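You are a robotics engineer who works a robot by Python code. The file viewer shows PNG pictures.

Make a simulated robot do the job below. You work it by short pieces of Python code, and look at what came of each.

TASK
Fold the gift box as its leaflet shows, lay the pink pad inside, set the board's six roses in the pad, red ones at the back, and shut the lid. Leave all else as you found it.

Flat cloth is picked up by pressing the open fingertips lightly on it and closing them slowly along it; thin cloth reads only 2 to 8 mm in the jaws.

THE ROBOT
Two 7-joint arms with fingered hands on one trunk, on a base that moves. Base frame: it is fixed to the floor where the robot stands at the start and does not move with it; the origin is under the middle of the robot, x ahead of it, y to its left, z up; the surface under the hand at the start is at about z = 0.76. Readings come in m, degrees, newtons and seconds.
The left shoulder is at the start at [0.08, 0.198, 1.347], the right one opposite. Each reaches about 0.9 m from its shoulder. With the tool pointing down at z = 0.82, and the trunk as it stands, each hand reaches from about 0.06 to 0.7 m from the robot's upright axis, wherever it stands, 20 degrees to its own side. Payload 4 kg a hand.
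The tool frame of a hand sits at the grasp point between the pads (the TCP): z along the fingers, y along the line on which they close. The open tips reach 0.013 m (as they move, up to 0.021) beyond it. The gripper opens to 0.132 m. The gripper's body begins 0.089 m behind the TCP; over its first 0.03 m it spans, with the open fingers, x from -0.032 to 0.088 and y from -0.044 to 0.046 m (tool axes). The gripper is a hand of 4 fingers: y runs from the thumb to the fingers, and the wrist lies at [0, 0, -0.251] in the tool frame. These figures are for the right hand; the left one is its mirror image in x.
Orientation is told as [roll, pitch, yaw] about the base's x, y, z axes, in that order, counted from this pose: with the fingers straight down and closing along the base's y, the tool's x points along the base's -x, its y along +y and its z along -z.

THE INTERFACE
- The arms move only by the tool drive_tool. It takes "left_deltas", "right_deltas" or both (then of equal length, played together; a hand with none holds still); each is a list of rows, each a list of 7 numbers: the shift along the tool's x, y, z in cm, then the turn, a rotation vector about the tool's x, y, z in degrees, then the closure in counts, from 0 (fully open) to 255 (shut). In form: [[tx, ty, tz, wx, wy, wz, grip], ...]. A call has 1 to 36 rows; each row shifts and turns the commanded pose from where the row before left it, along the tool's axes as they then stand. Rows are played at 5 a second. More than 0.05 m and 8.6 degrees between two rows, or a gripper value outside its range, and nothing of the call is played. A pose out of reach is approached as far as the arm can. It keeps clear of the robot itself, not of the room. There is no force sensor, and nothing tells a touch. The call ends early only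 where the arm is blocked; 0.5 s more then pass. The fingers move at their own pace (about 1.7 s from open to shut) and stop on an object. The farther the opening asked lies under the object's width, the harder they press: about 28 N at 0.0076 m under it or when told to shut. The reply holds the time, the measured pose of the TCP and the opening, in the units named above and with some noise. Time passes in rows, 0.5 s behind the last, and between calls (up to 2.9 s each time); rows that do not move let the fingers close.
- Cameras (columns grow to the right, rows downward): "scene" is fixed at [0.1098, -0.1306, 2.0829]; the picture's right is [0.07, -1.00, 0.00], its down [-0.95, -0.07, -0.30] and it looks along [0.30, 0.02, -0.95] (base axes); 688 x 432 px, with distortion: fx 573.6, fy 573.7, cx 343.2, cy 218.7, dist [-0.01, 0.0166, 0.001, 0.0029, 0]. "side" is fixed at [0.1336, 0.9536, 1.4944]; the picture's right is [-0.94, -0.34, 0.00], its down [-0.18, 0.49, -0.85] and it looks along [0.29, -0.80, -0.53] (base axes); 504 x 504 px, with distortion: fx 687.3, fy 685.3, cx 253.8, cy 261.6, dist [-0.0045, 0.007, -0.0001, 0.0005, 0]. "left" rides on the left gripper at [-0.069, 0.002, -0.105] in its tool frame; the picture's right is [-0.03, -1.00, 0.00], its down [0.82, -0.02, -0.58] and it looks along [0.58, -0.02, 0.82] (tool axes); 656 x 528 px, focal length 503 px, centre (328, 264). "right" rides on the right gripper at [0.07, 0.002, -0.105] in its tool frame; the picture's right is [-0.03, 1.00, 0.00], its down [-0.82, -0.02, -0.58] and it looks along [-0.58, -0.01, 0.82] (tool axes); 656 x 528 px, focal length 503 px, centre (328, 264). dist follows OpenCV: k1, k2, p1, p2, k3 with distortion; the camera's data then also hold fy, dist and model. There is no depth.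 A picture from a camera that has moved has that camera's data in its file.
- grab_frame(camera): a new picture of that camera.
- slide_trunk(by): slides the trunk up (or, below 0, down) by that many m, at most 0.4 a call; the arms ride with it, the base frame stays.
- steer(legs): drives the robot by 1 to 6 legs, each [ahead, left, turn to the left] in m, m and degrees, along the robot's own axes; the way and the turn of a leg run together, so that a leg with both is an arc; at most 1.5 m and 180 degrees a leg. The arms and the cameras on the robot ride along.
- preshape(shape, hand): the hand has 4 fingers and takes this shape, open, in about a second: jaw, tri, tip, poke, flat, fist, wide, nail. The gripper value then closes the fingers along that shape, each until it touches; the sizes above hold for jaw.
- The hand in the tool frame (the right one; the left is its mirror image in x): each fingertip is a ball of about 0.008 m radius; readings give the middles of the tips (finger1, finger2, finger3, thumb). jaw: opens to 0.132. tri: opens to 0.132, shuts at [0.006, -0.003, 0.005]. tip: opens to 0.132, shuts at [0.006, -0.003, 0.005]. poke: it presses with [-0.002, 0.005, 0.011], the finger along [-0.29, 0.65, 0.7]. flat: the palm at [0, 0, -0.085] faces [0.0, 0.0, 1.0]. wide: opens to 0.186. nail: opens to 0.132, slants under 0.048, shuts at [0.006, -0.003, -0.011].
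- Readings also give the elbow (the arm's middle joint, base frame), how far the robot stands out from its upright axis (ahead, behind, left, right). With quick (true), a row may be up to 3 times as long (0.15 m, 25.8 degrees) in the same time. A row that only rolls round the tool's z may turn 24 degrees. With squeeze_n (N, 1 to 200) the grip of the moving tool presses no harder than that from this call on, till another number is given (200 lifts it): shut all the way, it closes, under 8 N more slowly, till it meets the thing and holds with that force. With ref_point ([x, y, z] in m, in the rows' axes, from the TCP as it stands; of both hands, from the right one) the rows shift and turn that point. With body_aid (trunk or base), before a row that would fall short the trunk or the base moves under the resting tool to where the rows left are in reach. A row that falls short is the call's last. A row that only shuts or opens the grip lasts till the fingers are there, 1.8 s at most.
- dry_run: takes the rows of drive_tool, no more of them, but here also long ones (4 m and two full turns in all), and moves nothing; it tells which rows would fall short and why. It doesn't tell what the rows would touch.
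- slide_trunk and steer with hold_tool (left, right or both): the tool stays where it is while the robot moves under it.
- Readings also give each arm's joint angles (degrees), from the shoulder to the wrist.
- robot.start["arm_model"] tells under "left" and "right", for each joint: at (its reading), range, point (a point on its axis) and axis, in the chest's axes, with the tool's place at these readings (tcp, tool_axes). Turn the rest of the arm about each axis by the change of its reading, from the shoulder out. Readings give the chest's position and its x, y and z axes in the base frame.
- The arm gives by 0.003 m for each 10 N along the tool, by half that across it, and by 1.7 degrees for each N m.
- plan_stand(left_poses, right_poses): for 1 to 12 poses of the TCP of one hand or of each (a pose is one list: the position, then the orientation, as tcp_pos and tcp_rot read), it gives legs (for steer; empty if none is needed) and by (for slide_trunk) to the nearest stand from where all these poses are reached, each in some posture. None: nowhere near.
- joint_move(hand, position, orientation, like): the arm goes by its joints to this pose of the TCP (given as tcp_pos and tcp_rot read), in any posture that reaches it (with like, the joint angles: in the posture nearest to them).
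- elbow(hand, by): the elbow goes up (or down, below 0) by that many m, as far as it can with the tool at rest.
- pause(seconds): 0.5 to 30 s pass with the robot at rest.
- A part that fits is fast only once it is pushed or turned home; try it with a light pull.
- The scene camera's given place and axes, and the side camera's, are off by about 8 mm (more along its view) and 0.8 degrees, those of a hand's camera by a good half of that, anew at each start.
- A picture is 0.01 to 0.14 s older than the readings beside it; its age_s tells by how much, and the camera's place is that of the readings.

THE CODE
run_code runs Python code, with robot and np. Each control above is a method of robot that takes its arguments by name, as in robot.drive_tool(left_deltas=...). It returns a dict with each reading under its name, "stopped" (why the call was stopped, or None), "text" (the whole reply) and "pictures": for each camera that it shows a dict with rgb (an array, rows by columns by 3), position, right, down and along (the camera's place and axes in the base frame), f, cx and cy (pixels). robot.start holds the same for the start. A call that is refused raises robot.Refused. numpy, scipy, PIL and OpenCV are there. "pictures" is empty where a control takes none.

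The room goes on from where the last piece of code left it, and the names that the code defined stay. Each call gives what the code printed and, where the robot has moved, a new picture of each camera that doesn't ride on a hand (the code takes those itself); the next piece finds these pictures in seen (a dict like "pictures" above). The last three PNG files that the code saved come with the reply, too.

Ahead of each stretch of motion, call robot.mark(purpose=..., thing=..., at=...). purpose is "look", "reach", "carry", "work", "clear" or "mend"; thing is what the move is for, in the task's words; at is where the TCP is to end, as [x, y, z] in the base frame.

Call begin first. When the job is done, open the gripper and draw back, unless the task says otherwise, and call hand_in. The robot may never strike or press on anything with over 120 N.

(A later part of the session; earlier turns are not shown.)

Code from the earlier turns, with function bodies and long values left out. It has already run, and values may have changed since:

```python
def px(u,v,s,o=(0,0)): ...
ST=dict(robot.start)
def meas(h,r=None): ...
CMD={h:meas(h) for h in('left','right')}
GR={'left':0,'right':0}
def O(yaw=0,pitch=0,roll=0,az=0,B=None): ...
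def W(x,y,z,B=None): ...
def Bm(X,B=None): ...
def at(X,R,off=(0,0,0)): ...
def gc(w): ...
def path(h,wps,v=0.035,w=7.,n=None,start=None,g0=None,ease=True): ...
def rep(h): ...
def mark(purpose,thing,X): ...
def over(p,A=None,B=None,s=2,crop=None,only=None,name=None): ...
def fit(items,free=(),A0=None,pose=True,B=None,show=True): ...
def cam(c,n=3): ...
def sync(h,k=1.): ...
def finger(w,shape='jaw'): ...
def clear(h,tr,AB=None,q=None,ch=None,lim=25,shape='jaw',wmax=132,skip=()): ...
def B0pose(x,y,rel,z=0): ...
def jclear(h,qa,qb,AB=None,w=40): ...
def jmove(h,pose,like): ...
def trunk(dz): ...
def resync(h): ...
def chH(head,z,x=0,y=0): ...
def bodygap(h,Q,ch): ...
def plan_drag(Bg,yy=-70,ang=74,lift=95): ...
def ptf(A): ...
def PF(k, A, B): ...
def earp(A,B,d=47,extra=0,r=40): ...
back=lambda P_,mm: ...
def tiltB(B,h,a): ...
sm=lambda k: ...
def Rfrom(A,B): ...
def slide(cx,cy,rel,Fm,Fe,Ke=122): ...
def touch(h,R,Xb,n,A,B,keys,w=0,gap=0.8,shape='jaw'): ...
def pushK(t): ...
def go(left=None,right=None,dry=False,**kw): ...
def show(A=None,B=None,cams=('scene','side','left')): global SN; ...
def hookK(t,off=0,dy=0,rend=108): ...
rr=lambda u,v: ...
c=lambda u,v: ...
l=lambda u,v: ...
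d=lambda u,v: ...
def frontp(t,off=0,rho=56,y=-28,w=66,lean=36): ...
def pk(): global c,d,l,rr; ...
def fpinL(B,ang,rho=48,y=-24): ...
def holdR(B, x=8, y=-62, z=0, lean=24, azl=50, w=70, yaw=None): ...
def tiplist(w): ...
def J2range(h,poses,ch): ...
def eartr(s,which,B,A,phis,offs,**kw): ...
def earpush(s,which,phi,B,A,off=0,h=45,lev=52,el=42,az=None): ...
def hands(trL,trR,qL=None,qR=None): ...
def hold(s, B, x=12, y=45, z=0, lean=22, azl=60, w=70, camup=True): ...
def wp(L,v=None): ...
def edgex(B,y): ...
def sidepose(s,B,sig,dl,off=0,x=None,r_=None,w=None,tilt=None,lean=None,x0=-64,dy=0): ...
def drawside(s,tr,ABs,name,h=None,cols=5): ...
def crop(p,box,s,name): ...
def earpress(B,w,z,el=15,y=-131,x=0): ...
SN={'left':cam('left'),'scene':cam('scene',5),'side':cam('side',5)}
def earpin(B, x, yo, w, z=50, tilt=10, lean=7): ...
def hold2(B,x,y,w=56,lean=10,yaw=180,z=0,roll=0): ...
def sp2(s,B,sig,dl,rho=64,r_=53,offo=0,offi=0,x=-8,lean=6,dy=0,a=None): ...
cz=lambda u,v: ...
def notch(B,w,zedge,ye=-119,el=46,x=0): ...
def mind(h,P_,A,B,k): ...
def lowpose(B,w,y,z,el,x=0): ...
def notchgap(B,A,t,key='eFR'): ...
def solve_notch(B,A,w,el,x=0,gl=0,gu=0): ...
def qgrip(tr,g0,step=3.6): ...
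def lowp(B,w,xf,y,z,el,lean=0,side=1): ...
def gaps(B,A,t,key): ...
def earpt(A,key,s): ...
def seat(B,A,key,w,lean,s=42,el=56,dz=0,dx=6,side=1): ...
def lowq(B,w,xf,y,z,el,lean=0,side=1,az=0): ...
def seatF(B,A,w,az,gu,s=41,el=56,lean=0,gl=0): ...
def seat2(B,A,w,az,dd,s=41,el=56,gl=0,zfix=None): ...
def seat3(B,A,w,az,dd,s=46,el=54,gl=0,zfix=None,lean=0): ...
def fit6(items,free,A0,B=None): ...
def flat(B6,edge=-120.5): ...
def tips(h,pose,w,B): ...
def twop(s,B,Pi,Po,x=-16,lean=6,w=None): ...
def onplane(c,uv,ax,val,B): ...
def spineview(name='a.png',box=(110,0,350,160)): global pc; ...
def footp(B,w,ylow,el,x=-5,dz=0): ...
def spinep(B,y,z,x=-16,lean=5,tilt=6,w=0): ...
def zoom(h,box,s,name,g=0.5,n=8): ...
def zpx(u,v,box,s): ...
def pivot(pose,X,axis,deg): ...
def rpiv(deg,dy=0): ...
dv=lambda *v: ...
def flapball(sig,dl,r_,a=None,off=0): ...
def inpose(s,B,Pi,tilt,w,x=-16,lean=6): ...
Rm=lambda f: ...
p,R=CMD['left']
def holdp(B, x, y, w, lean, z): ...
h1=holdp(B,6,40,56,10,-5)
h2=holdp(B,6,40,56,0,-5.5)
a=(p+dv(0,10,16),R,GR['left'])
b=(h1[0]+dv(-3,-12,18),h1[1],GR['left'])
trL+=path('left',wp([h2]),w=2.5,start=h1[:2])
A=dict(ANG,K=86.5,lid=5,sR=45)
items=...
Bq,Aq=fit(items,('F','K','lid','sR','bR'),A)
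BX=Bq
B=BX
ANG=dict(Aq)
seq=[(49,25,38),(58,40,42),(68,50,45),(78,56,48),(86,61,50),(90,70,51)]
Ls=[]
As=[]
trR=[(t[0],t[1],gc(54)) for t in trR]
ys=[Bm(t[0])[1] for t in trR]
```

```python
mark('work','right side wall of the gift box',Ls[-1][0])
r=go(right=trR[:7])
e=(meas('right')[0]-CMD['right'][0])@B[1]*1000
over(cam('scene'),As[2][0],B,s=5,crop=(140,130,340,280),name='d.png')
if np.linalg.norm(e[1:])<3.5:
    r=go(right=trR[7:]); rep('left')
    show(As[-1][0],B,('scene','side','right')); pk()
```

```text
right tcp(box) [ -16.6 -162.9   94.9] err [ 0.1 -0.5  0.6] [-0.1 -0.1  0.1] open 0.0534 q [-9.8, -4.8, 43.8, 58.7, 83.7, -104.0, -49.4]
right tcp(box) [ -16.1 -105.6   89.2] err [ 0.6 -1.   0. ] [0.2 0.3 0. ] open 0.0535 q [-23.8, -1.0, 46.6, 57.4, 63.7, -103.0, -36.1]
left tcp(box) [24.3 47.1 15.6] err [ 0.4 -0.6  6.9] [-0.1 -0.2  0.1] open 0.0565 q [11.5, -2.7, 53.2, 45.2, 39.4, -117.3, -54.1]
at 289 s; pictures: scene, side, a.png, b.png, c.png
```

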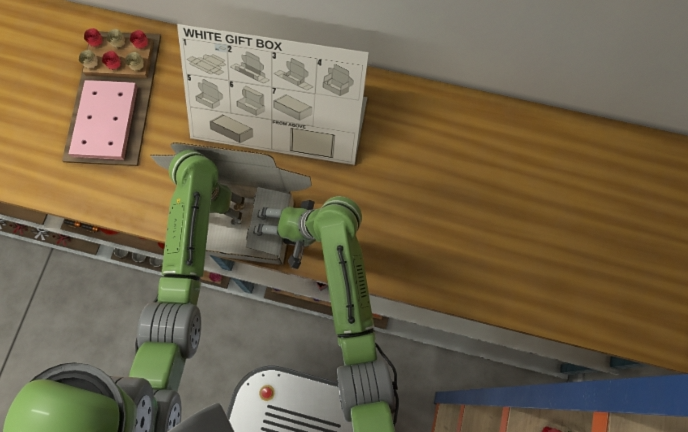

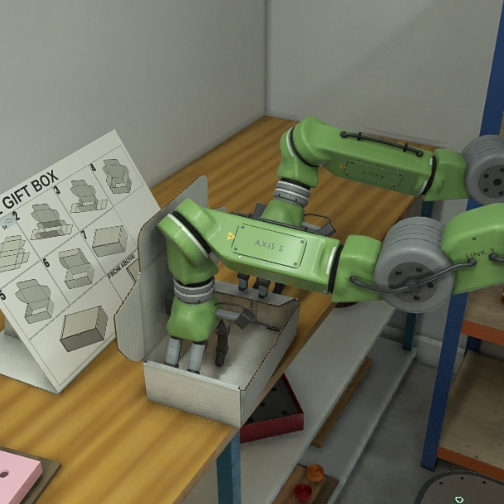

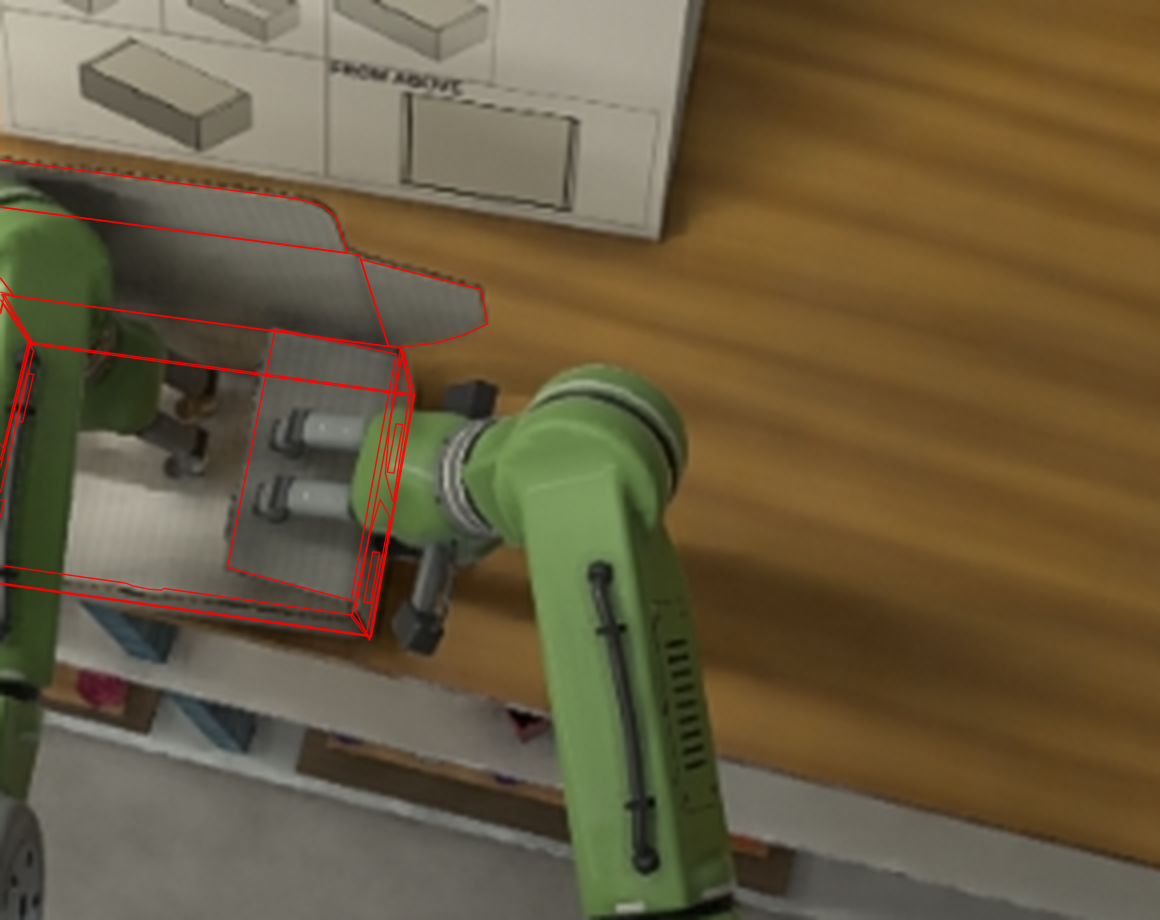

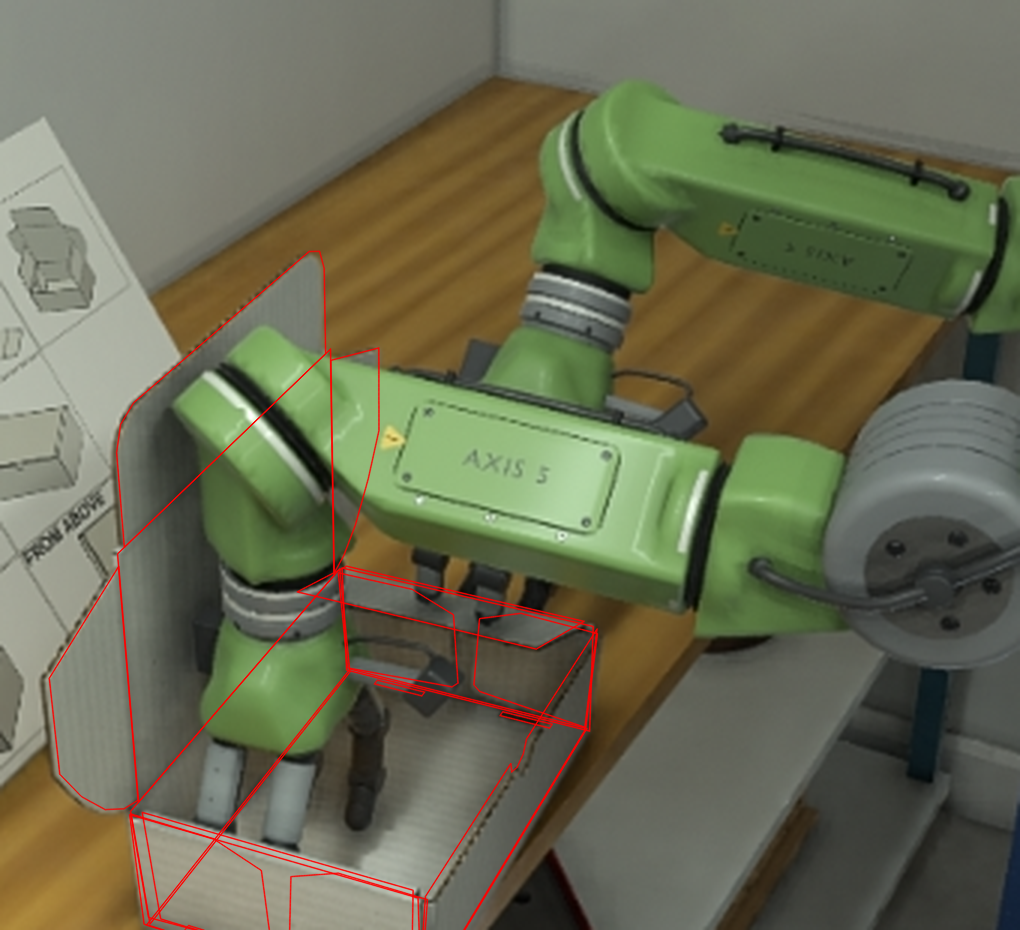

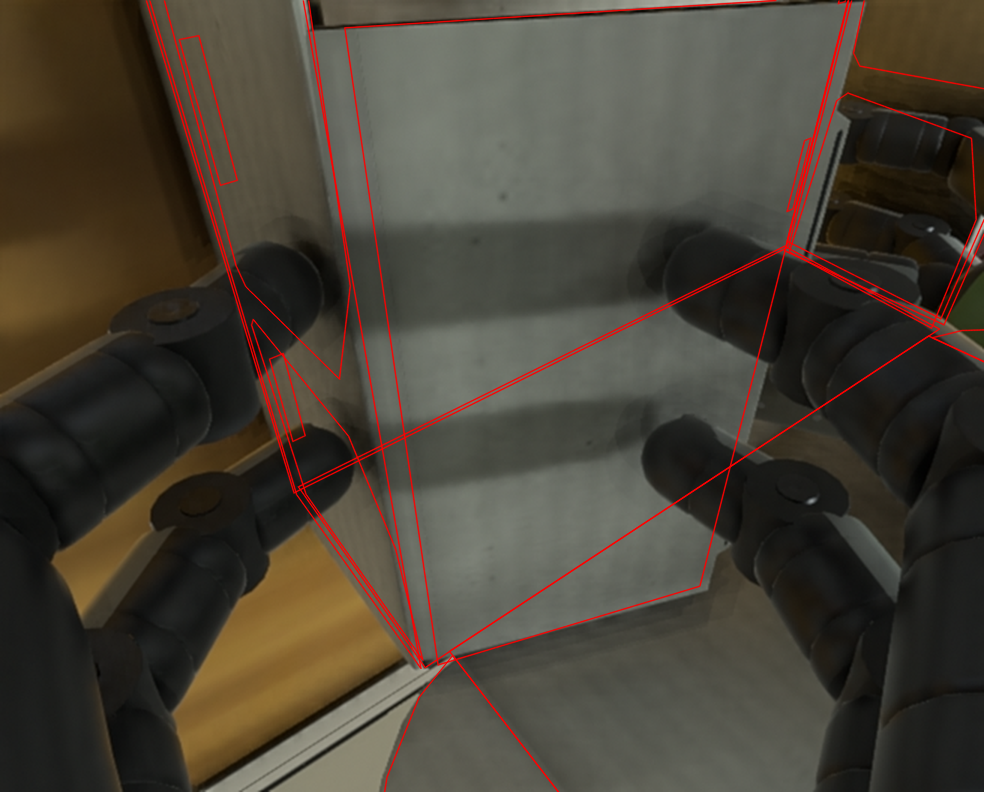

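```python
seq=[(80,52),(92,52.5),(105,52.5),(120,54),(135,55.5),(150,57),(165,58.5),(174,60),(182,61.5)]
Ls=[];As=[]
for dl,r_ in seq:
    Pi,_=flapball(90,dl,r_); dy=129.0-Pi[0]
    tl=np.degrees(np.arccos(min(1,dy/70))) if dl<=105 else np.interp(dl,[105,135,180],[12,6,3])
    t=inpose(-1,B,Pi,tl,54,lean=float(np.interp(dl,[80,150],[6,2]))); Ls.append(t); As.append((dict(ANG,sR=90,aR=min(dl,180)/2,bR=min(dl,180)/2,eFR=90,eKR=90),B)); print(dl,Pi.round(1),round(tl),tips('right',t,54,B))
Q=clear('right',Ls,As,lim=10)
trR=path('right',wp(Ls[:6],0.009)+wp(Ls[6:],0.005),w=4); trR=[(t[0],t[1],gc(54)) for t in trR]; print(len(trR),hands([meas('left')+(GR['left'],)],trR))
print(np.round([Bm(t[0])[2] for t in trR]))
```

```text
80 [67.  95.5] 28 [[-34.0, -67.0, 96.0], [2.0, -69.0, 99.0], [-34.0, -129.0, 63.0], [2.0, -131.0, 66.0]]
92 [63.4 84.4] 20 [[-34.0, -63.0, 84.0], [2.0, -65.0, 88.0], [-34.0, -129.0, 60.0], [2.0, -130.0, 63.0]]
105 [62.7 71.8] 19 [[-34.0, -63.0, 72.0], [2.0, -64.0, 74.0], [-34.0, -129.0, 49.0], [2.0, -130.0, 52.0]]
120 [64.1 56.9] 9 [[-34.0, -64.0, 57.0], [2.0, -64.0, 59.0], [-34.0, -133.0, 46.0], [2.0, -134.0, 48.0]]
135 [69.5 42.5] 6 [[-34.0, -70.0, 42.0], [2.0, -70.0, 44.0], [-34.0, -139.0, 35.0], [2.0, -139.0, 37.0]]
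150 [78.5 29.8] 5 [[-34.0, -78.0, 30.0], [2.0, -79.0, 31.0], [-34.0, -148.0, 24.0], [2.0, -148.0, 25.0]]
165 [90.9 19.8] 4 [[-34.0, -91.0, 20.0], [2.0, -91.0, 21.0], [-34.0, -161.0, 15.0], [2.0, -161.0, 16.0]]
174 [99.4 14.8] 3 [[-34.0, -99.0, 15.0], [2.0, -100.0, 16.0], [-34.0, -169.0, 11.0], [2.0, -169.0, 12.0]]
182 [107.8  11.3] 3 [[-34.0, -108.0, 11.0], [2.0, -108.0, 13.0], [-34.0, -178.0, 8.0], [2.0, -178.0, 9.0]]
right maxerr 0.1 at 7 margins [ 71.  68.  48.  39. 107.  52. 141.] end [ -33.   14.   38.   42.   38. -111.  -27.] maxstep 7.0
   {'bR/fing': (-4, 8), 'bR/tip': (-2, 8), 'eFR/fing': (-1, 8), 'eKR/fing': (0, 8), 'sR/tip': (1, 0), 'eFR/tip': (1, 8), 'sR/fing': (1, 8), 'table/tip': (1, 8), 'eKR/tip': (2, 8), 'floor/tip': (3, 8)}
20 (37, 5, 'fing', 'tip')
[89. 87. 85. 82. 76. 67. 63. 60. 55. 47. 39. 33. 29. 26. 24. 21. 19. 17.
 16. 15.]
at 289 s; pictures: none, as the robot has not moved
```

```python
import inspect
A=dict(ANG); A.update(sR=90,aR=35,bR=35)
over(cam('scene'),A,B,s=5,crop=(140,130,340,280),name='a.png')
crop(cam('side'),(100,90,440,400),3,'b.png')
crop(cam('right'),(0,0,656,528),1.5,'c.png')
```

```text
at 289 s; pictures: a.png, b.png, c.png
```

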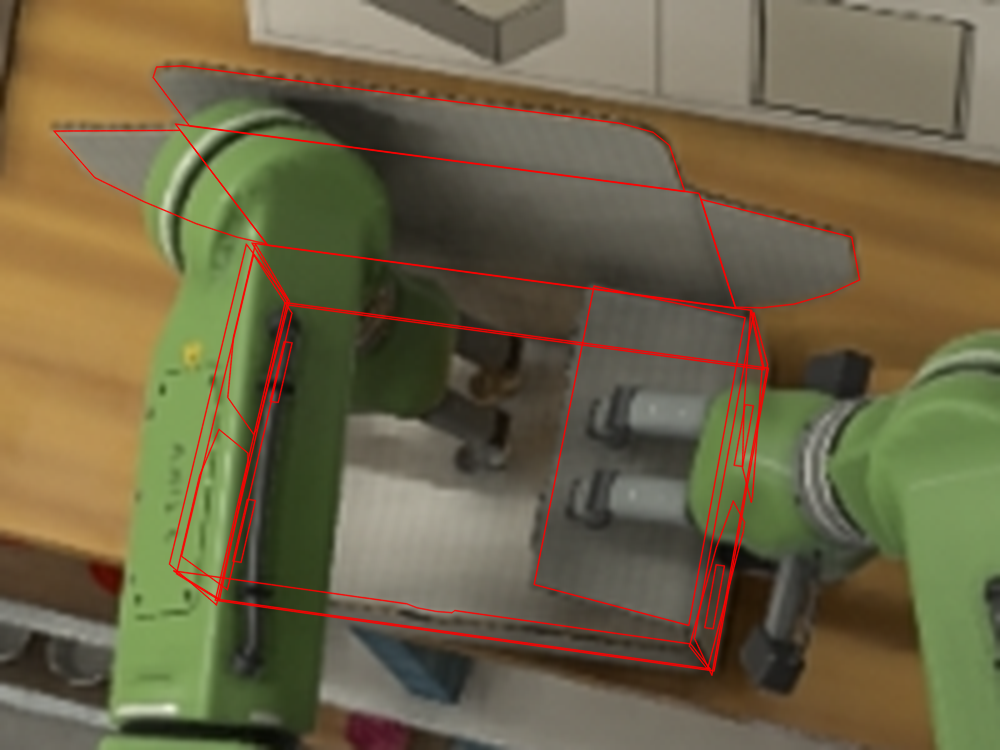

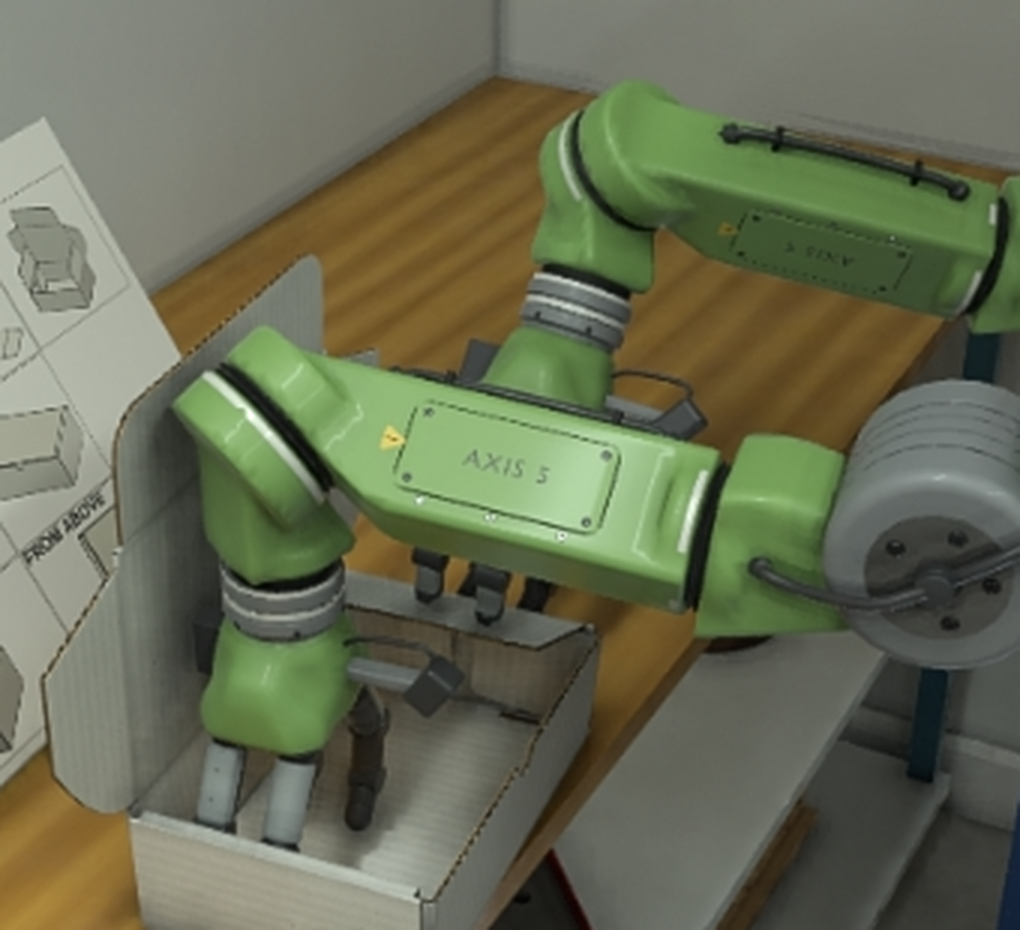

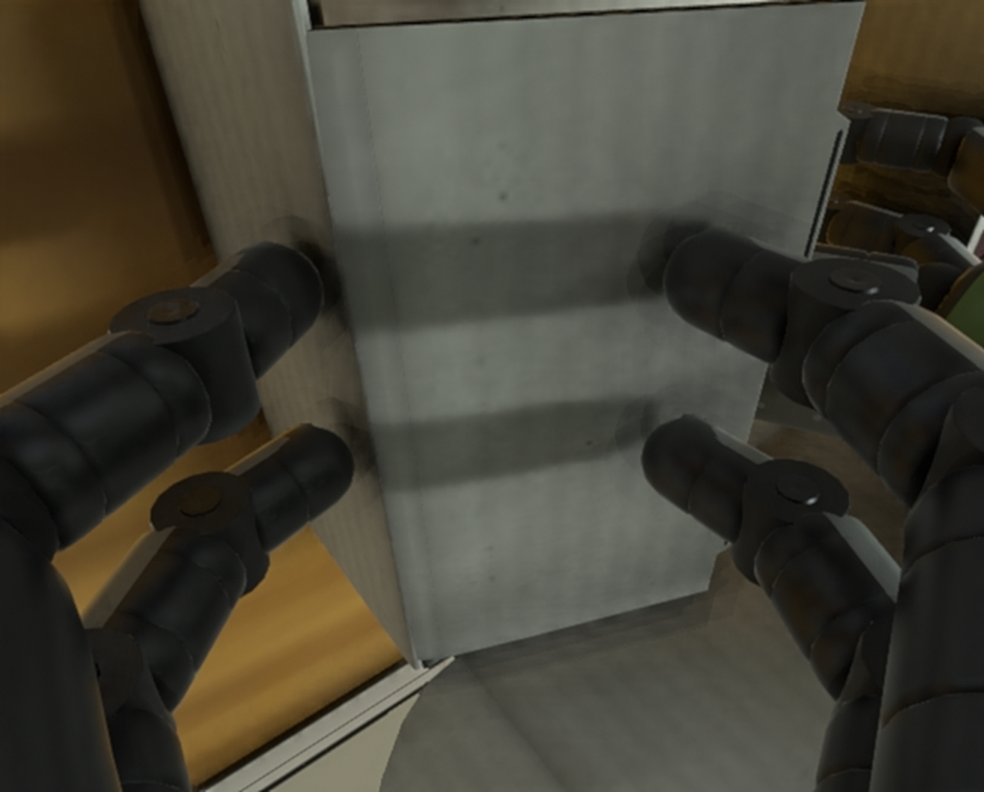

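```python
def tl(R): 
    z=B[1].T@R[:,2]; return round(float(np.degrees(np.arctan2(z[1],-z[2]))),1)
print(tips('right',CMD['right'],54,B),tl(CMD['right'][1]))
for t in trR: print(tips('right',t,54,B),tl(t[1]))
print(ST['right_fingertips'] if 'right_fingertips' in ST else [k for k in ST])
```

```text
[[-34.0, -72.0, 104.0], [2.0, -74.0, 107.0], [-34.0, -129.0, 63.0], [2.0, -131.0, 66.0]] 35.4
[[-34.0, -71.0, 102.0], [2.0, -73.0, 106.0], [-34.0, -129.0, 64.0], [2.0, -131.0, 67.0]] 33.7
[[-34.0, -69.0, 99.0], [2.0, -71.0, 102.0], [-34.0, -129.0, 64.0], [2.0, -131.0, 67.0]] 30.5
[[-34.0, -66.0, 94.0], [2.0, -68.0, 98.0], [-34.0, -129.0, 63.0], [2.0, -131.0, 66.0]] 26.7
[[-34.0, -64.0, 89.0], [2.0, -66.0, 92.0], [-34.0, -129.0, 62.0], [2.0, -130.0, 65.0]] 22.4
[[-34.0, -63.0, 82.0], [2.0, -64.0, 85.0], [-34.0, -129.0, 58.0], [2.0, -130.0, 61.0]] 20.0
[[-34.0, -63.0, 72.0], [2.0, -64.0, 75.0], [-34.0, -129.0, 50.0], [2.0, -130.0, 52.0]] 18.9
[[-34.0, -63.0, 66.0], [2.0, -64.0, 69.0], [-34.0, -130.0, 47.0], [2.0, -131.0, 50.0]] 15.8
[[-34.0, -63.0, 61.0], [2.0, -64.0, 63.0], [-34.0, -132.0, 47.0], [2.0, -132.0, 50.0]] 11.3
[[-34.0, -65.0, 54.0], [2.0, -65.0, 56.0], [-34.0, -134.0, 44.0], [2.0, -134.0, 47.0]] 8.2
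[[-34.0, -68.0, 45.0], [2.0, -68.0, 47.0], [-34.0, -138.0, 37.0], [2.0, -138.0, 39.0]] 6.3
[[-34.0, -73.0, 37.0], [2.0, -73.0, 38.0], [-34.0, -143.0, 30.0], [2.0, -143.0, 32.0]] 5.5
[[-34.0, -78.0, 30.0], [2.0, -78.0, 31.0], [-34.0, -148.0, 24.0], [2.0, -148.0, 25.0]] 5.0
[[-34.0, -82.0, 26.0], [2.0, -82.0, 28.0], [-34.0, -152.0, 21.0], [2.0, -152.0, 22.0]] 4.7
[[-34.0, -86.0, 23.0], [2.0, -86.0, 24.0], [-34.0, -156.0, 18.0], [2.0, -156.0, 19.0]] 4.4
[[-34.0, -90.0, 21.0], [2.0, -90.0, 22.0], [-34.0, -159.0, 16.0], [2.0, -159.0, 17.0]] 4.1
[[-34.0, -94.0, 18.0], [2.0, -94.0, 19.0], [-34.0, -163.0, 13.0], [2.0, -163.0, 15.0]] 3.8
[[-34.0, -98.0, 16.0], [2.0, -98.0, 17.0], [-34.0, -168.0, 11.0], [2.0, -168.0, 13.0]] 3.5
[[-34.0, -102.0, 14.0], [2.0, -102.0, 15.0], [-34.0, -172.0, 10.0], [2.0, -172.0, 11.0]] 3.3
[[-34.0, -106.0, 12.0], [2.0, -106.0, 13.0], [-34.0, -176.0, 8.0], [2.0, -176.0, 10.0]] 3.1
[[-34.0, -108.0, 11.0], [2.0, -108.0, 13.0], [-34.0, -178.0, 8.0], [2.0, -178.0, 9.0]] 3.0
[[0.018, 0.0349, 0.0065], [-0.0177, 0.0349, 0.0058], [-0.0185, -0.0355, 0.0046], [0.0177, -0.0355, 0.005]]
at 289 s; pictures: none, as the robot has not moved
```

```python
seq=[(80,52,31.5),(92,52.5,23),(105,52.5,19),(120,54,10),(135,55.5,5),(150,57,1.5),(165,59.5,-3),(174,61.5,-5.5),(179.5,63.5,-7)]
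Ls=[];As=[]
for dl,r_,ti in seq:
    Pi,_=flapball(90,dl,r_); p=inpose(-1,B,Pi,ti,54); Ls.append(p); As.append((dict(ANG,sR=90,aR=dl/2,bR=dl/2),B))
    print(dl,Pi.round(1),tips('right',p,54,B))
trR=path('right',wp(Ls,0.008),v=0.008,w=4.)
print(len(trR))
Q=clear('right',Ls,As,lim=8)
print(Q[-1].round(0))
print(finger(0),finger(54))
print(hands([CMD['left']+(GR['left'],)]*len(trR),trR))
```

```text
80 [67.  95.5] [[-34.0, -67.0, 96.0], [2.0, -69.0, 99.0], [-34.0, -127.0, 59.0], [2.0, -129.0, 62.0]]
92 [63.4 84.4] [[-34.0, -63.0, 84.0], [2.0, -65.0, 88.0], [-34.0, -128.0, 57.0], [2.0, -129.0, 60.0]]
105 [62.7 71.8] [[-34.0, -63.0, 72.0], [2.0, -64.0, 75.0], [-34.0, -129.0, 49.0], [2.0, -130.0, 53.0]]
120 [64.1 56.9] [[-34.0, -64.0, 57.0], [2.0, -65.0, 61.0], [-34.0, -133.0, 45.0], [2.0, -134.0, 48.0]]
135 [69.5 42.5] [[-34.0, -70.0, 42.0], [2.0, -70.0, 46.0], [-34.0, -139.0, 36.0], [2.0, -140.0, 40.0]]
150 [78.5 29.8] [[-34.0, -78.0, 30.0], [2.0, -79.0, 34.0], [-34.0, -148.0, 28.0], [2.0, -149.0, 32.0]]
165 [90.6 18.8] [[-34.0, -91.0, 19.0], [2.0, -90.0, 22.0], [-34.0, -160.0, 22.0], [2.0, -160.0, 26.0]]
174 [99.3 13.3] [[-34.0, -99.0, 13.0], [2.0, -99.0, 17.0], [-34.0, -169.0, 20.0], [2.0, -169.0, 24.0]]
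179.5 [105.1   9.8] [[-34.0, -105.0, 10.0], [2.0, -105.0, 14.0], [-34.0, -175.0, 18.0], [2.0, -174.0, 22.0]]
16
right maxerr 0.1 at 8 margins [ 68.  67.  49.  38. 104.  51. 138.] end [ -39.   16.   37.   40.   28. -113.  -21.] maxstep 7.0
   {'eFR/tip': (-3, 0), 'sR/tip': (-1, 0), 'eKR/tip': (0, 2), 'bR/tip': (2, 8), 'floor/tip': (2, 8), 'bR/fing': (3, 8), 'table/tip': (3, 8), 'eFR/fing': (5, 2), 'sR/fing': (7, 2)}
[ -39.   16.   37.   40.   28. -113.  -21.]
[[ 33.        -90.       ]
 [ 33.8952562 -44.0087126]
 [  8.        -19.       ]
 [  8.          5.       ]] [[ 33.         -90.        ]
 [ 54.43822884 -49.30107687]
 [ 35.         -19.        ]
 [ 35.           5.        ]]
(38, 6, 'fing', 'tip')
at 289 s; pictures: none, as the robot has not moved
```

```python
for i,t in enumerate(trR): print(i,tips('right',t,54,B)[0],end='; ')
print()
mark('work','right side wall inner flap: roll over the ears',trR[-1][0])
go(right=trR[:9])
print(ST['right_fingertips'])
A=dict(ANG); A.update(sR=90,aR=62,bR=62)
over(cam('scene'),A,B,s=5,crop=(140,130,340,280),name='a.png')
crop(cam('side'),(190,230,340,360),6,'b.png')
crop(cam('right'),(0,0,656,528),1.5,'c.png')
```

```text
0 [-34.0, -70.0, 100.0]; 1 [-34.0, -66.0, 94.0]; 2 [-34.0, -64.0, 90.0]; 3 [-34.0, -63.0, 85.0]; 4 [-34.0, -63.0, 75.0]; 5 [-34.0, -63.0, 68.0]; 6 [-34.0, -63.0, 62.0]; 7 [-34.0, -64.0, 56.0]; 8 [-34.0, -68.0, 47.0]; 9 [-34.0, -72.0, 39.0]; 10 [-34.0, -77.0, 32.0]; 11 [-34.0, -82.0, 26.0]; 12 [-34.0, -89.0, 20.0]; 13 [-34.0, -96.0, 15.0]; 14 [-34.0, -102.0, 12.0]; 15 [-34.0, -105.0, 10.0]; 
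right tcp(box) [ -17.  -101.2   52. ] err [-0.3  1.9  2.4] [ 0.4  0.1 -0.2] open 0.0537 q [-37.1, 11.0, 43.0, 45.6, 38.6, -111.0, -22.5]
[[0.0177, 0.0352, 0.0048], [-0.0177, 0.0349, 0.0058], [-0.0185, -0.0355, 0.0046], [0.0177, -0.0355, 0.005]]
at 292 s; pictures: scene, side, a.png, b.png, c.png
```

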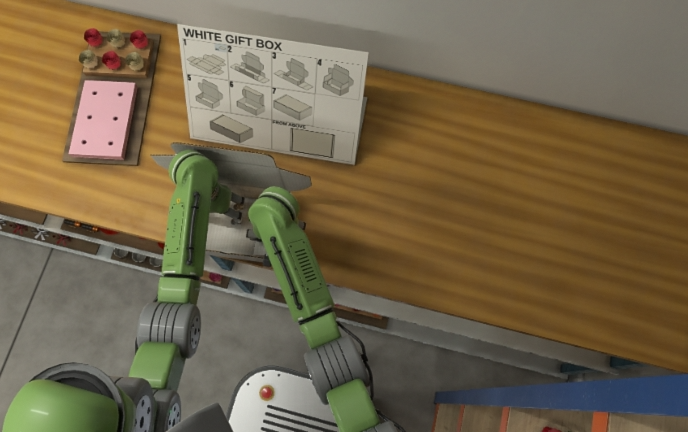

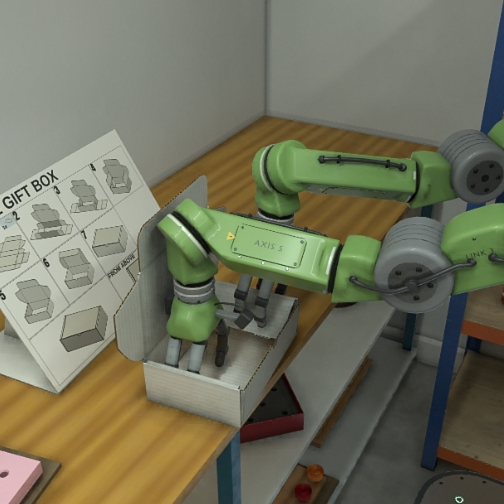

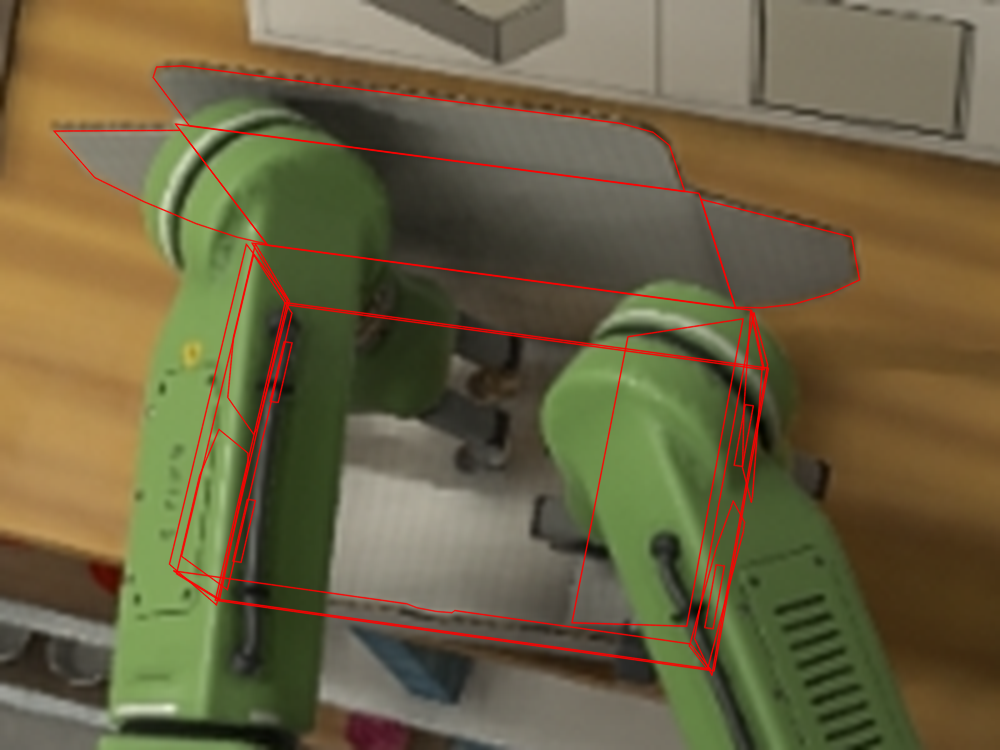

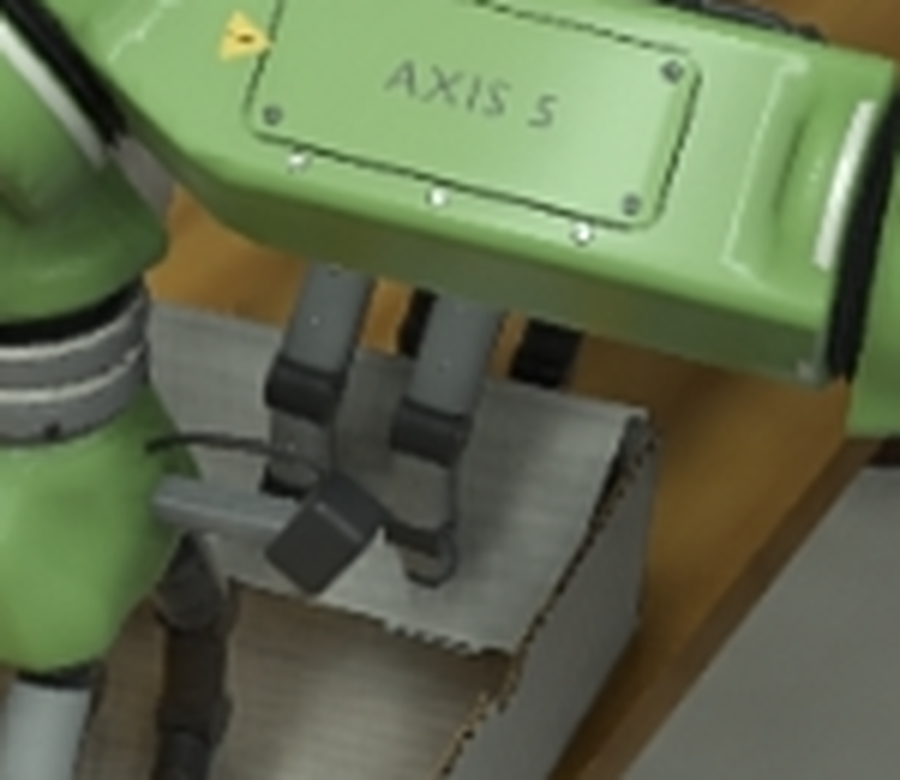

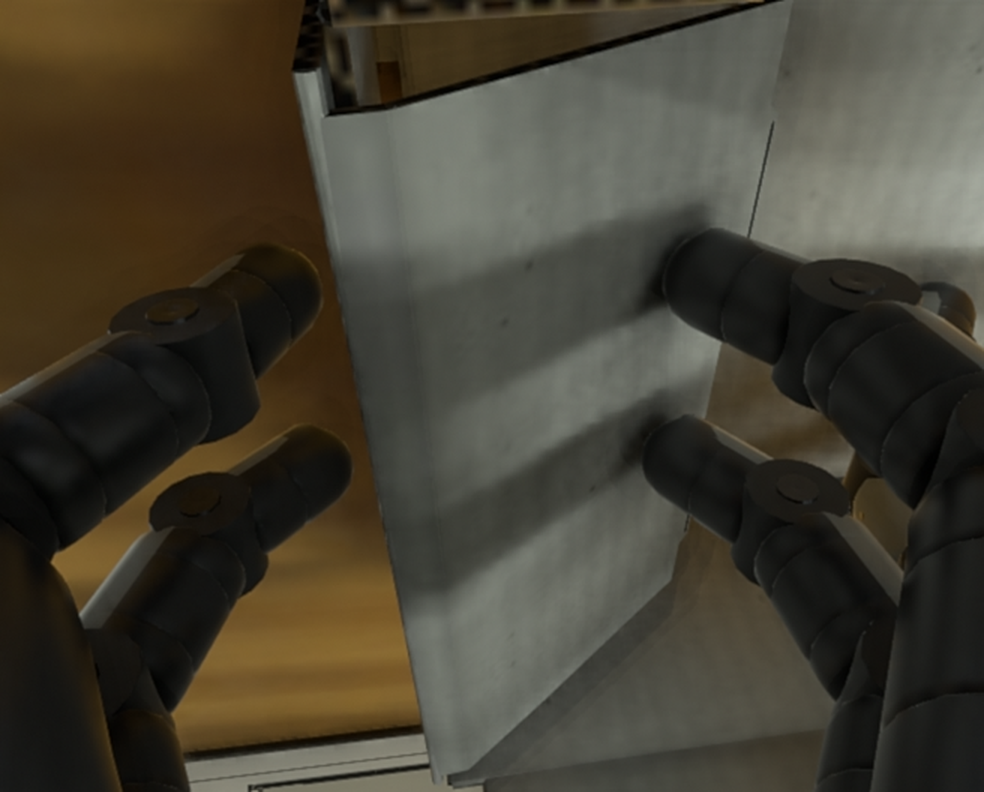

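```python
A=dict(ANG); A.update(sR=90,aR=65,bR=65)
p=cam('right',3)
over(p,A,B,s=1.5,name='a.png')
crop(p,(170,0,330,110),6,'b.png')
over(cam('side',3),A,B,s=6,crop=(190,250,340,380),name='c.png')
```

```text
at 292 s; pictures: a.png, b.png, c.png
```

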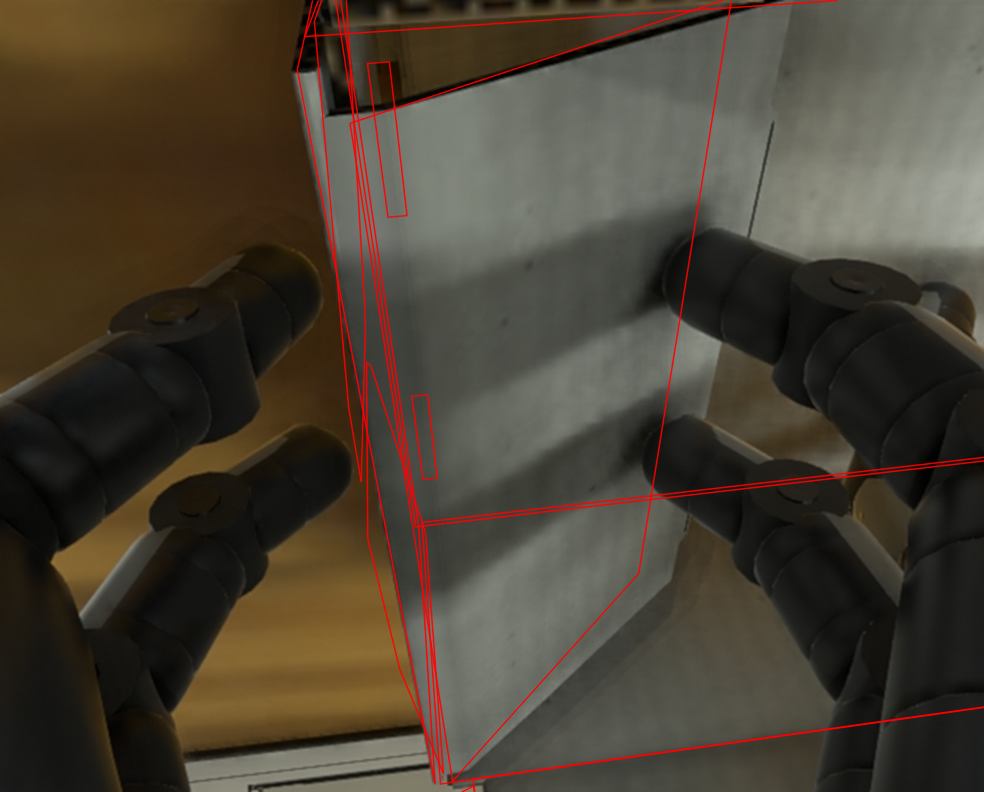

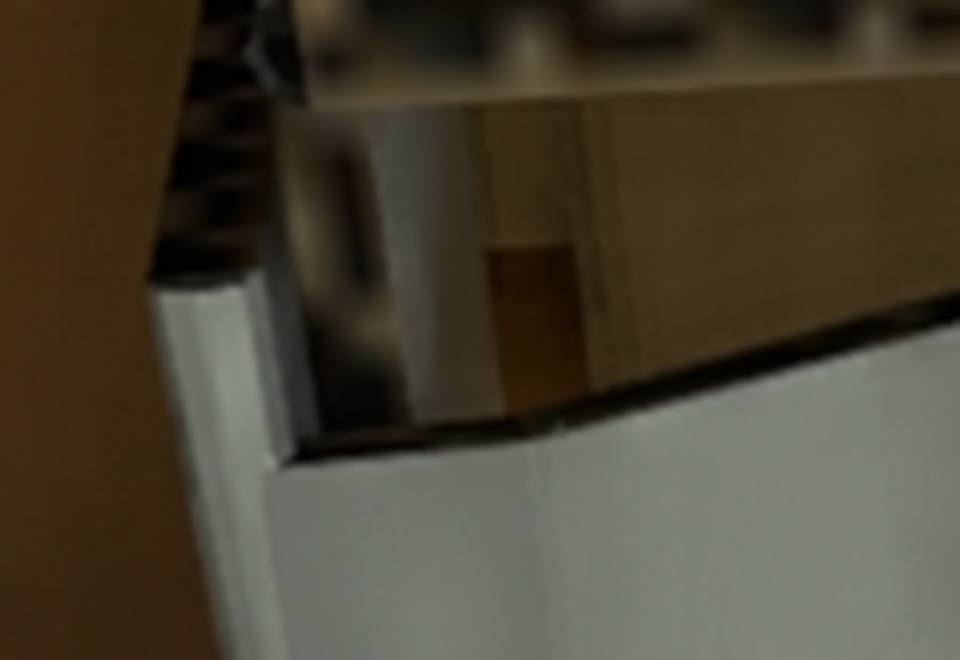

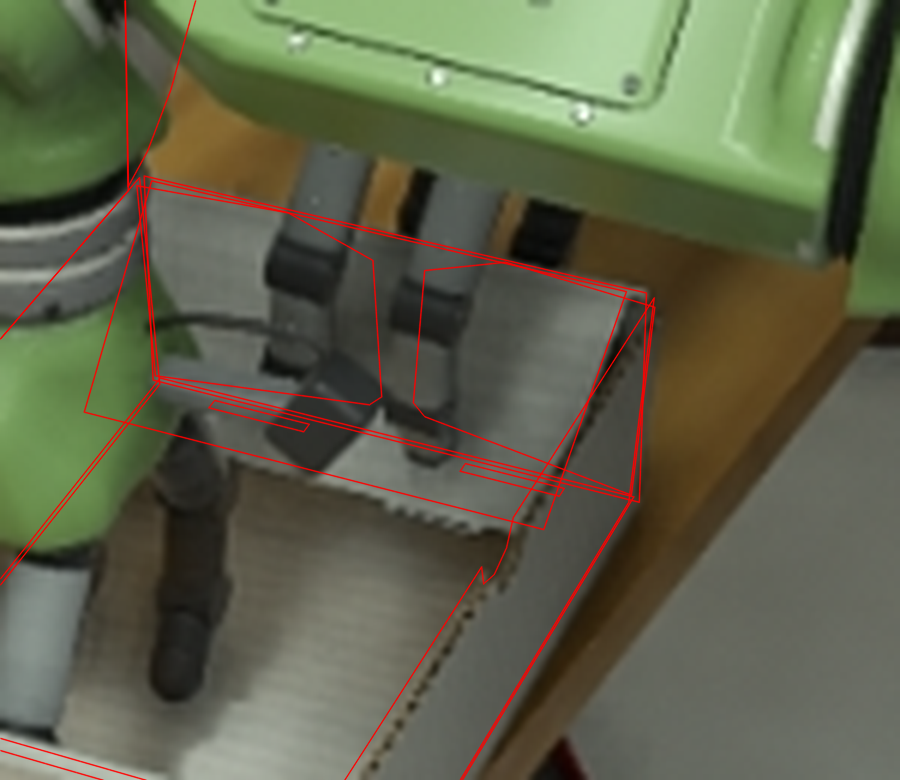

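```python
go(right=trR[9:14])
rep('left')
A=dict(ANG); A.update(sR=90,aR=92,bR=75)
p=cam('right',3)
over(p,A,B,s=1.5,name='a.png')
crop(p,(0,0,656,528),1.5,'b.png')
crop(cam('side',3),(190,250,340,380),6,'c.png')
```

```text
right tcp(box) [ -16.3 -126.8   27.2] err [0.4 3.5 2.3] [ 0.4 -0.3 -0.3] open 0.055 q [-39.2, 14.9, 39.1, 41.1, 29.9, -112.3, -20.9]
left tcp(box) [24.3 47.4 15.6] err [ 0.4 -0.3  6.9] [-0.2 -0.2  0.1] open 0.056 q [11.4, -2.5, 53.1, 45.0, 39.4, -117.3, -54.0]
at 293 s; pictures: scene, side, a.png, b.png, c.png
```

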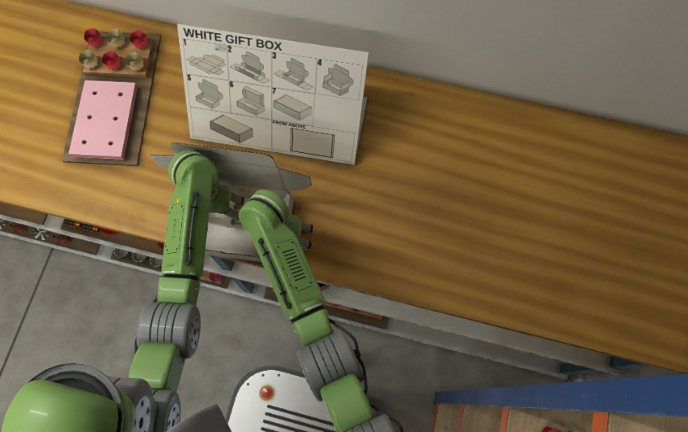

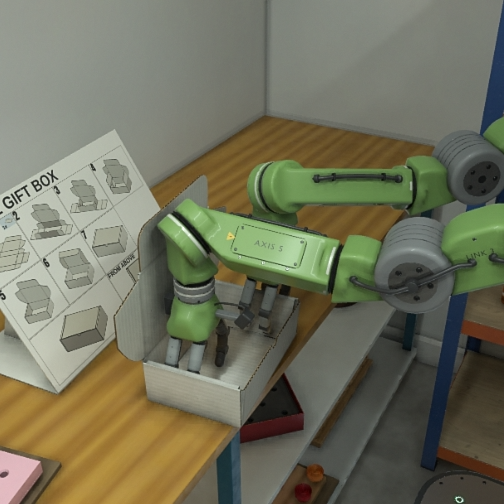

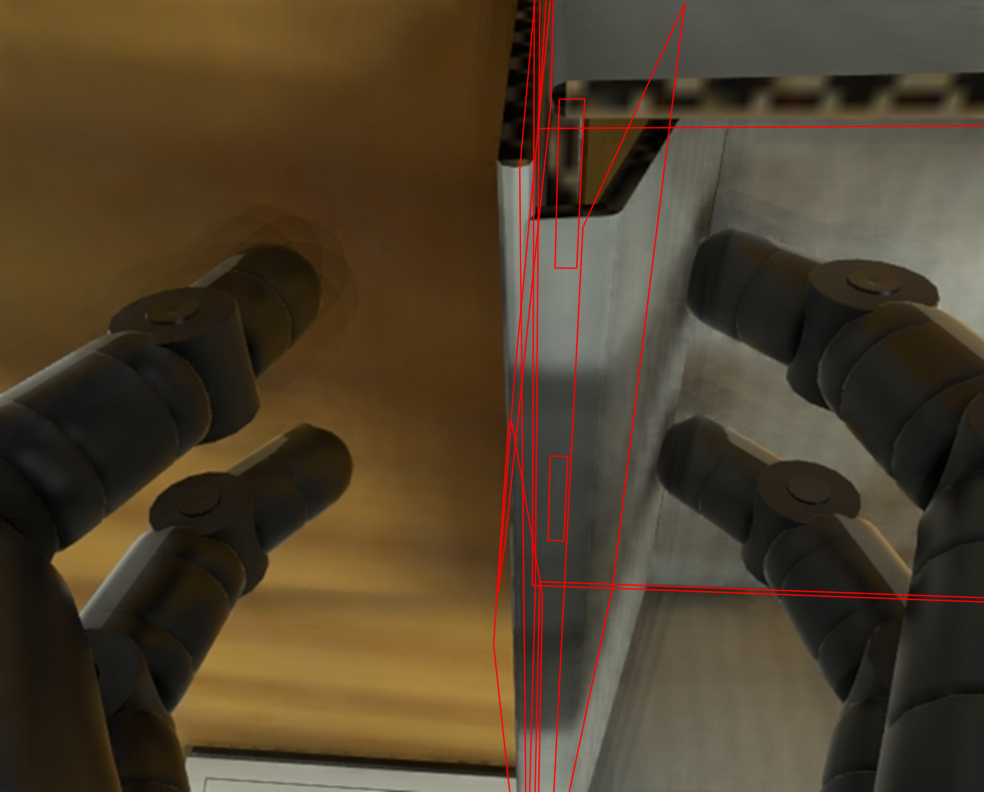

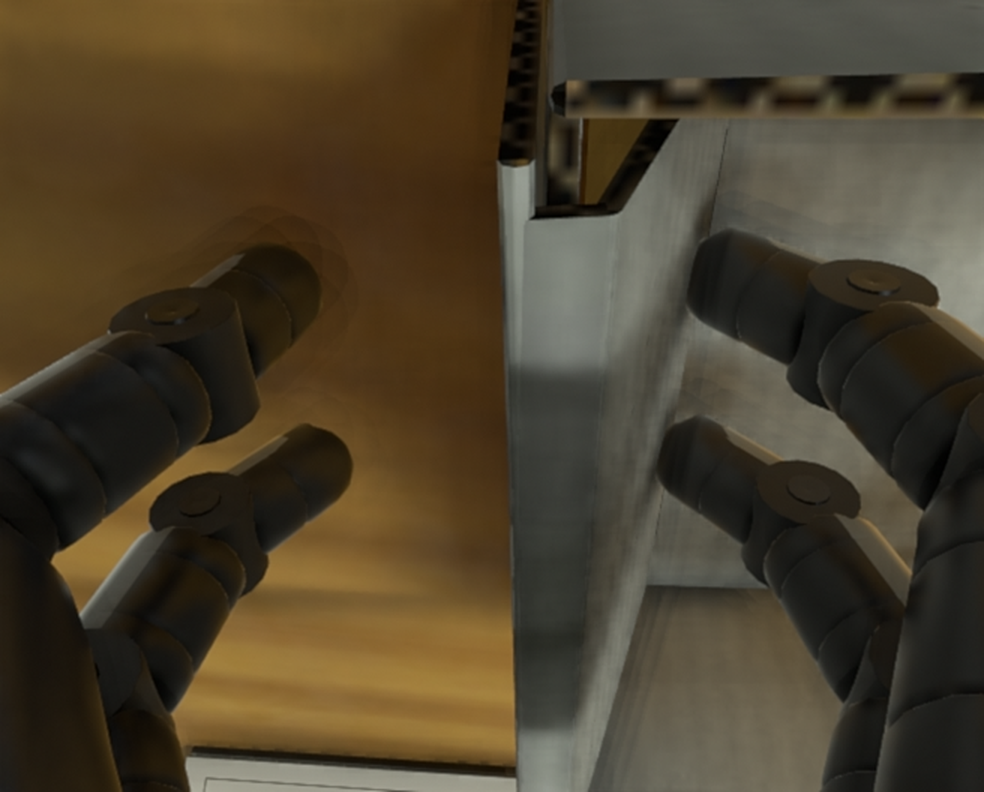

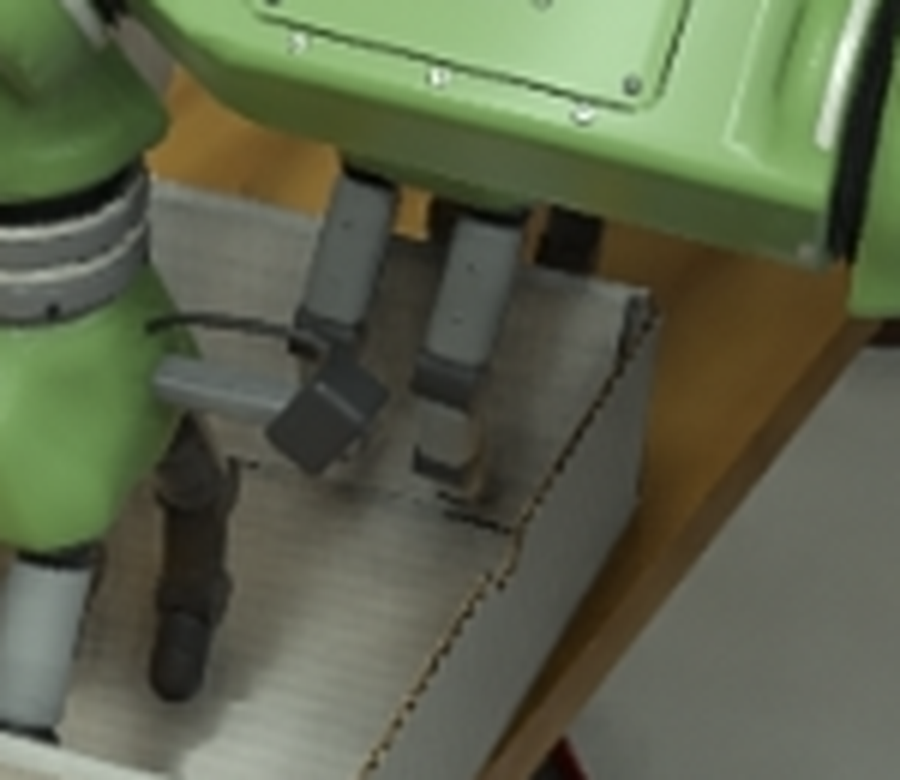

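```python
print(ST['right_fingertips'])
for uv in [(725,130),(720,180),(715,222),(686,360),(657,530)]:
    print(uv,[onplane(p,px(*uv,1.5),2,z,B) for z in (2,6)])
for uv in [(500,163),(532,163),(535,217),(615,210),(678,120),(565,100),(565,115)]:
    print(uv,onplane(p,px(*uv,1.5),2,74,B),onplane(p,px(*uv,1.5),0,-73,B))
crop(p,(400,60,520,200),7,'a.png')
crop(p,(380,270,500,410),7,'b.png')
```

```text
[[0.0177, 0.0378, 0.0052], [-0.0179, 0.0369, 0.0046], [-0.0185, -0.0355, 0.0046], [0.0177, -0.0355, 0.005]]
(725, 130) [array([-51.6003538 , -90.28450947,   2.        ]), array([-53.2287593 , -91.20307438,   6.        ])]
(720, 180) [array([-43.20311926, -89.68437111,   2.        ]), array([-45.11359793, -90.62309539,   6.        ])]
(715, 222) [array([-35.52386542, -89.27034488,   2.        ]), array([-37.69229941, -90.2229768 ,   6.        ])]
(686, 360) [array([ -5.18549484, -90.08188599,   2.        ]), array([ -8.37303103, -91.00725727,   6.        ])]
(657, 530) [array([ 48.12148073, -89.8910152 ,   2.        ]), array([ 43.1432994 , -90.82279806,   6.        ])]
(500, 163) [ -78.79837949 -120.92475099   74.        ] [ -73.         -121.82256565   61.17142488]
(532, 163) [ -78.79193097 -118.83082243   74.        ] [ -73.         -119.15759649   61.18957399]
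(535, 217) [ -74.90120962 -118.61712366   74.        ] [ -73.         -118.69167357   70.44480247]
(615, 210) [ -75.43700666 -113.20902441   74.        ] [ -73.         -112.77178729   69.34378756]
(678, 120) [ -81.56128185 -109.78852328   74.        ] [ -73.         -106.16292588   52.23232947]
(565, 100) [ -82.85279952 -116.80944686   74.        ] [ -73.         -116.34012627   47.07018247]
(565, 115) [ -81.9251173  -116.78088671   74.        ] [ -73.         -116.36343871   50.85241214]
at 293 s; pictures: a.png, b.png
```

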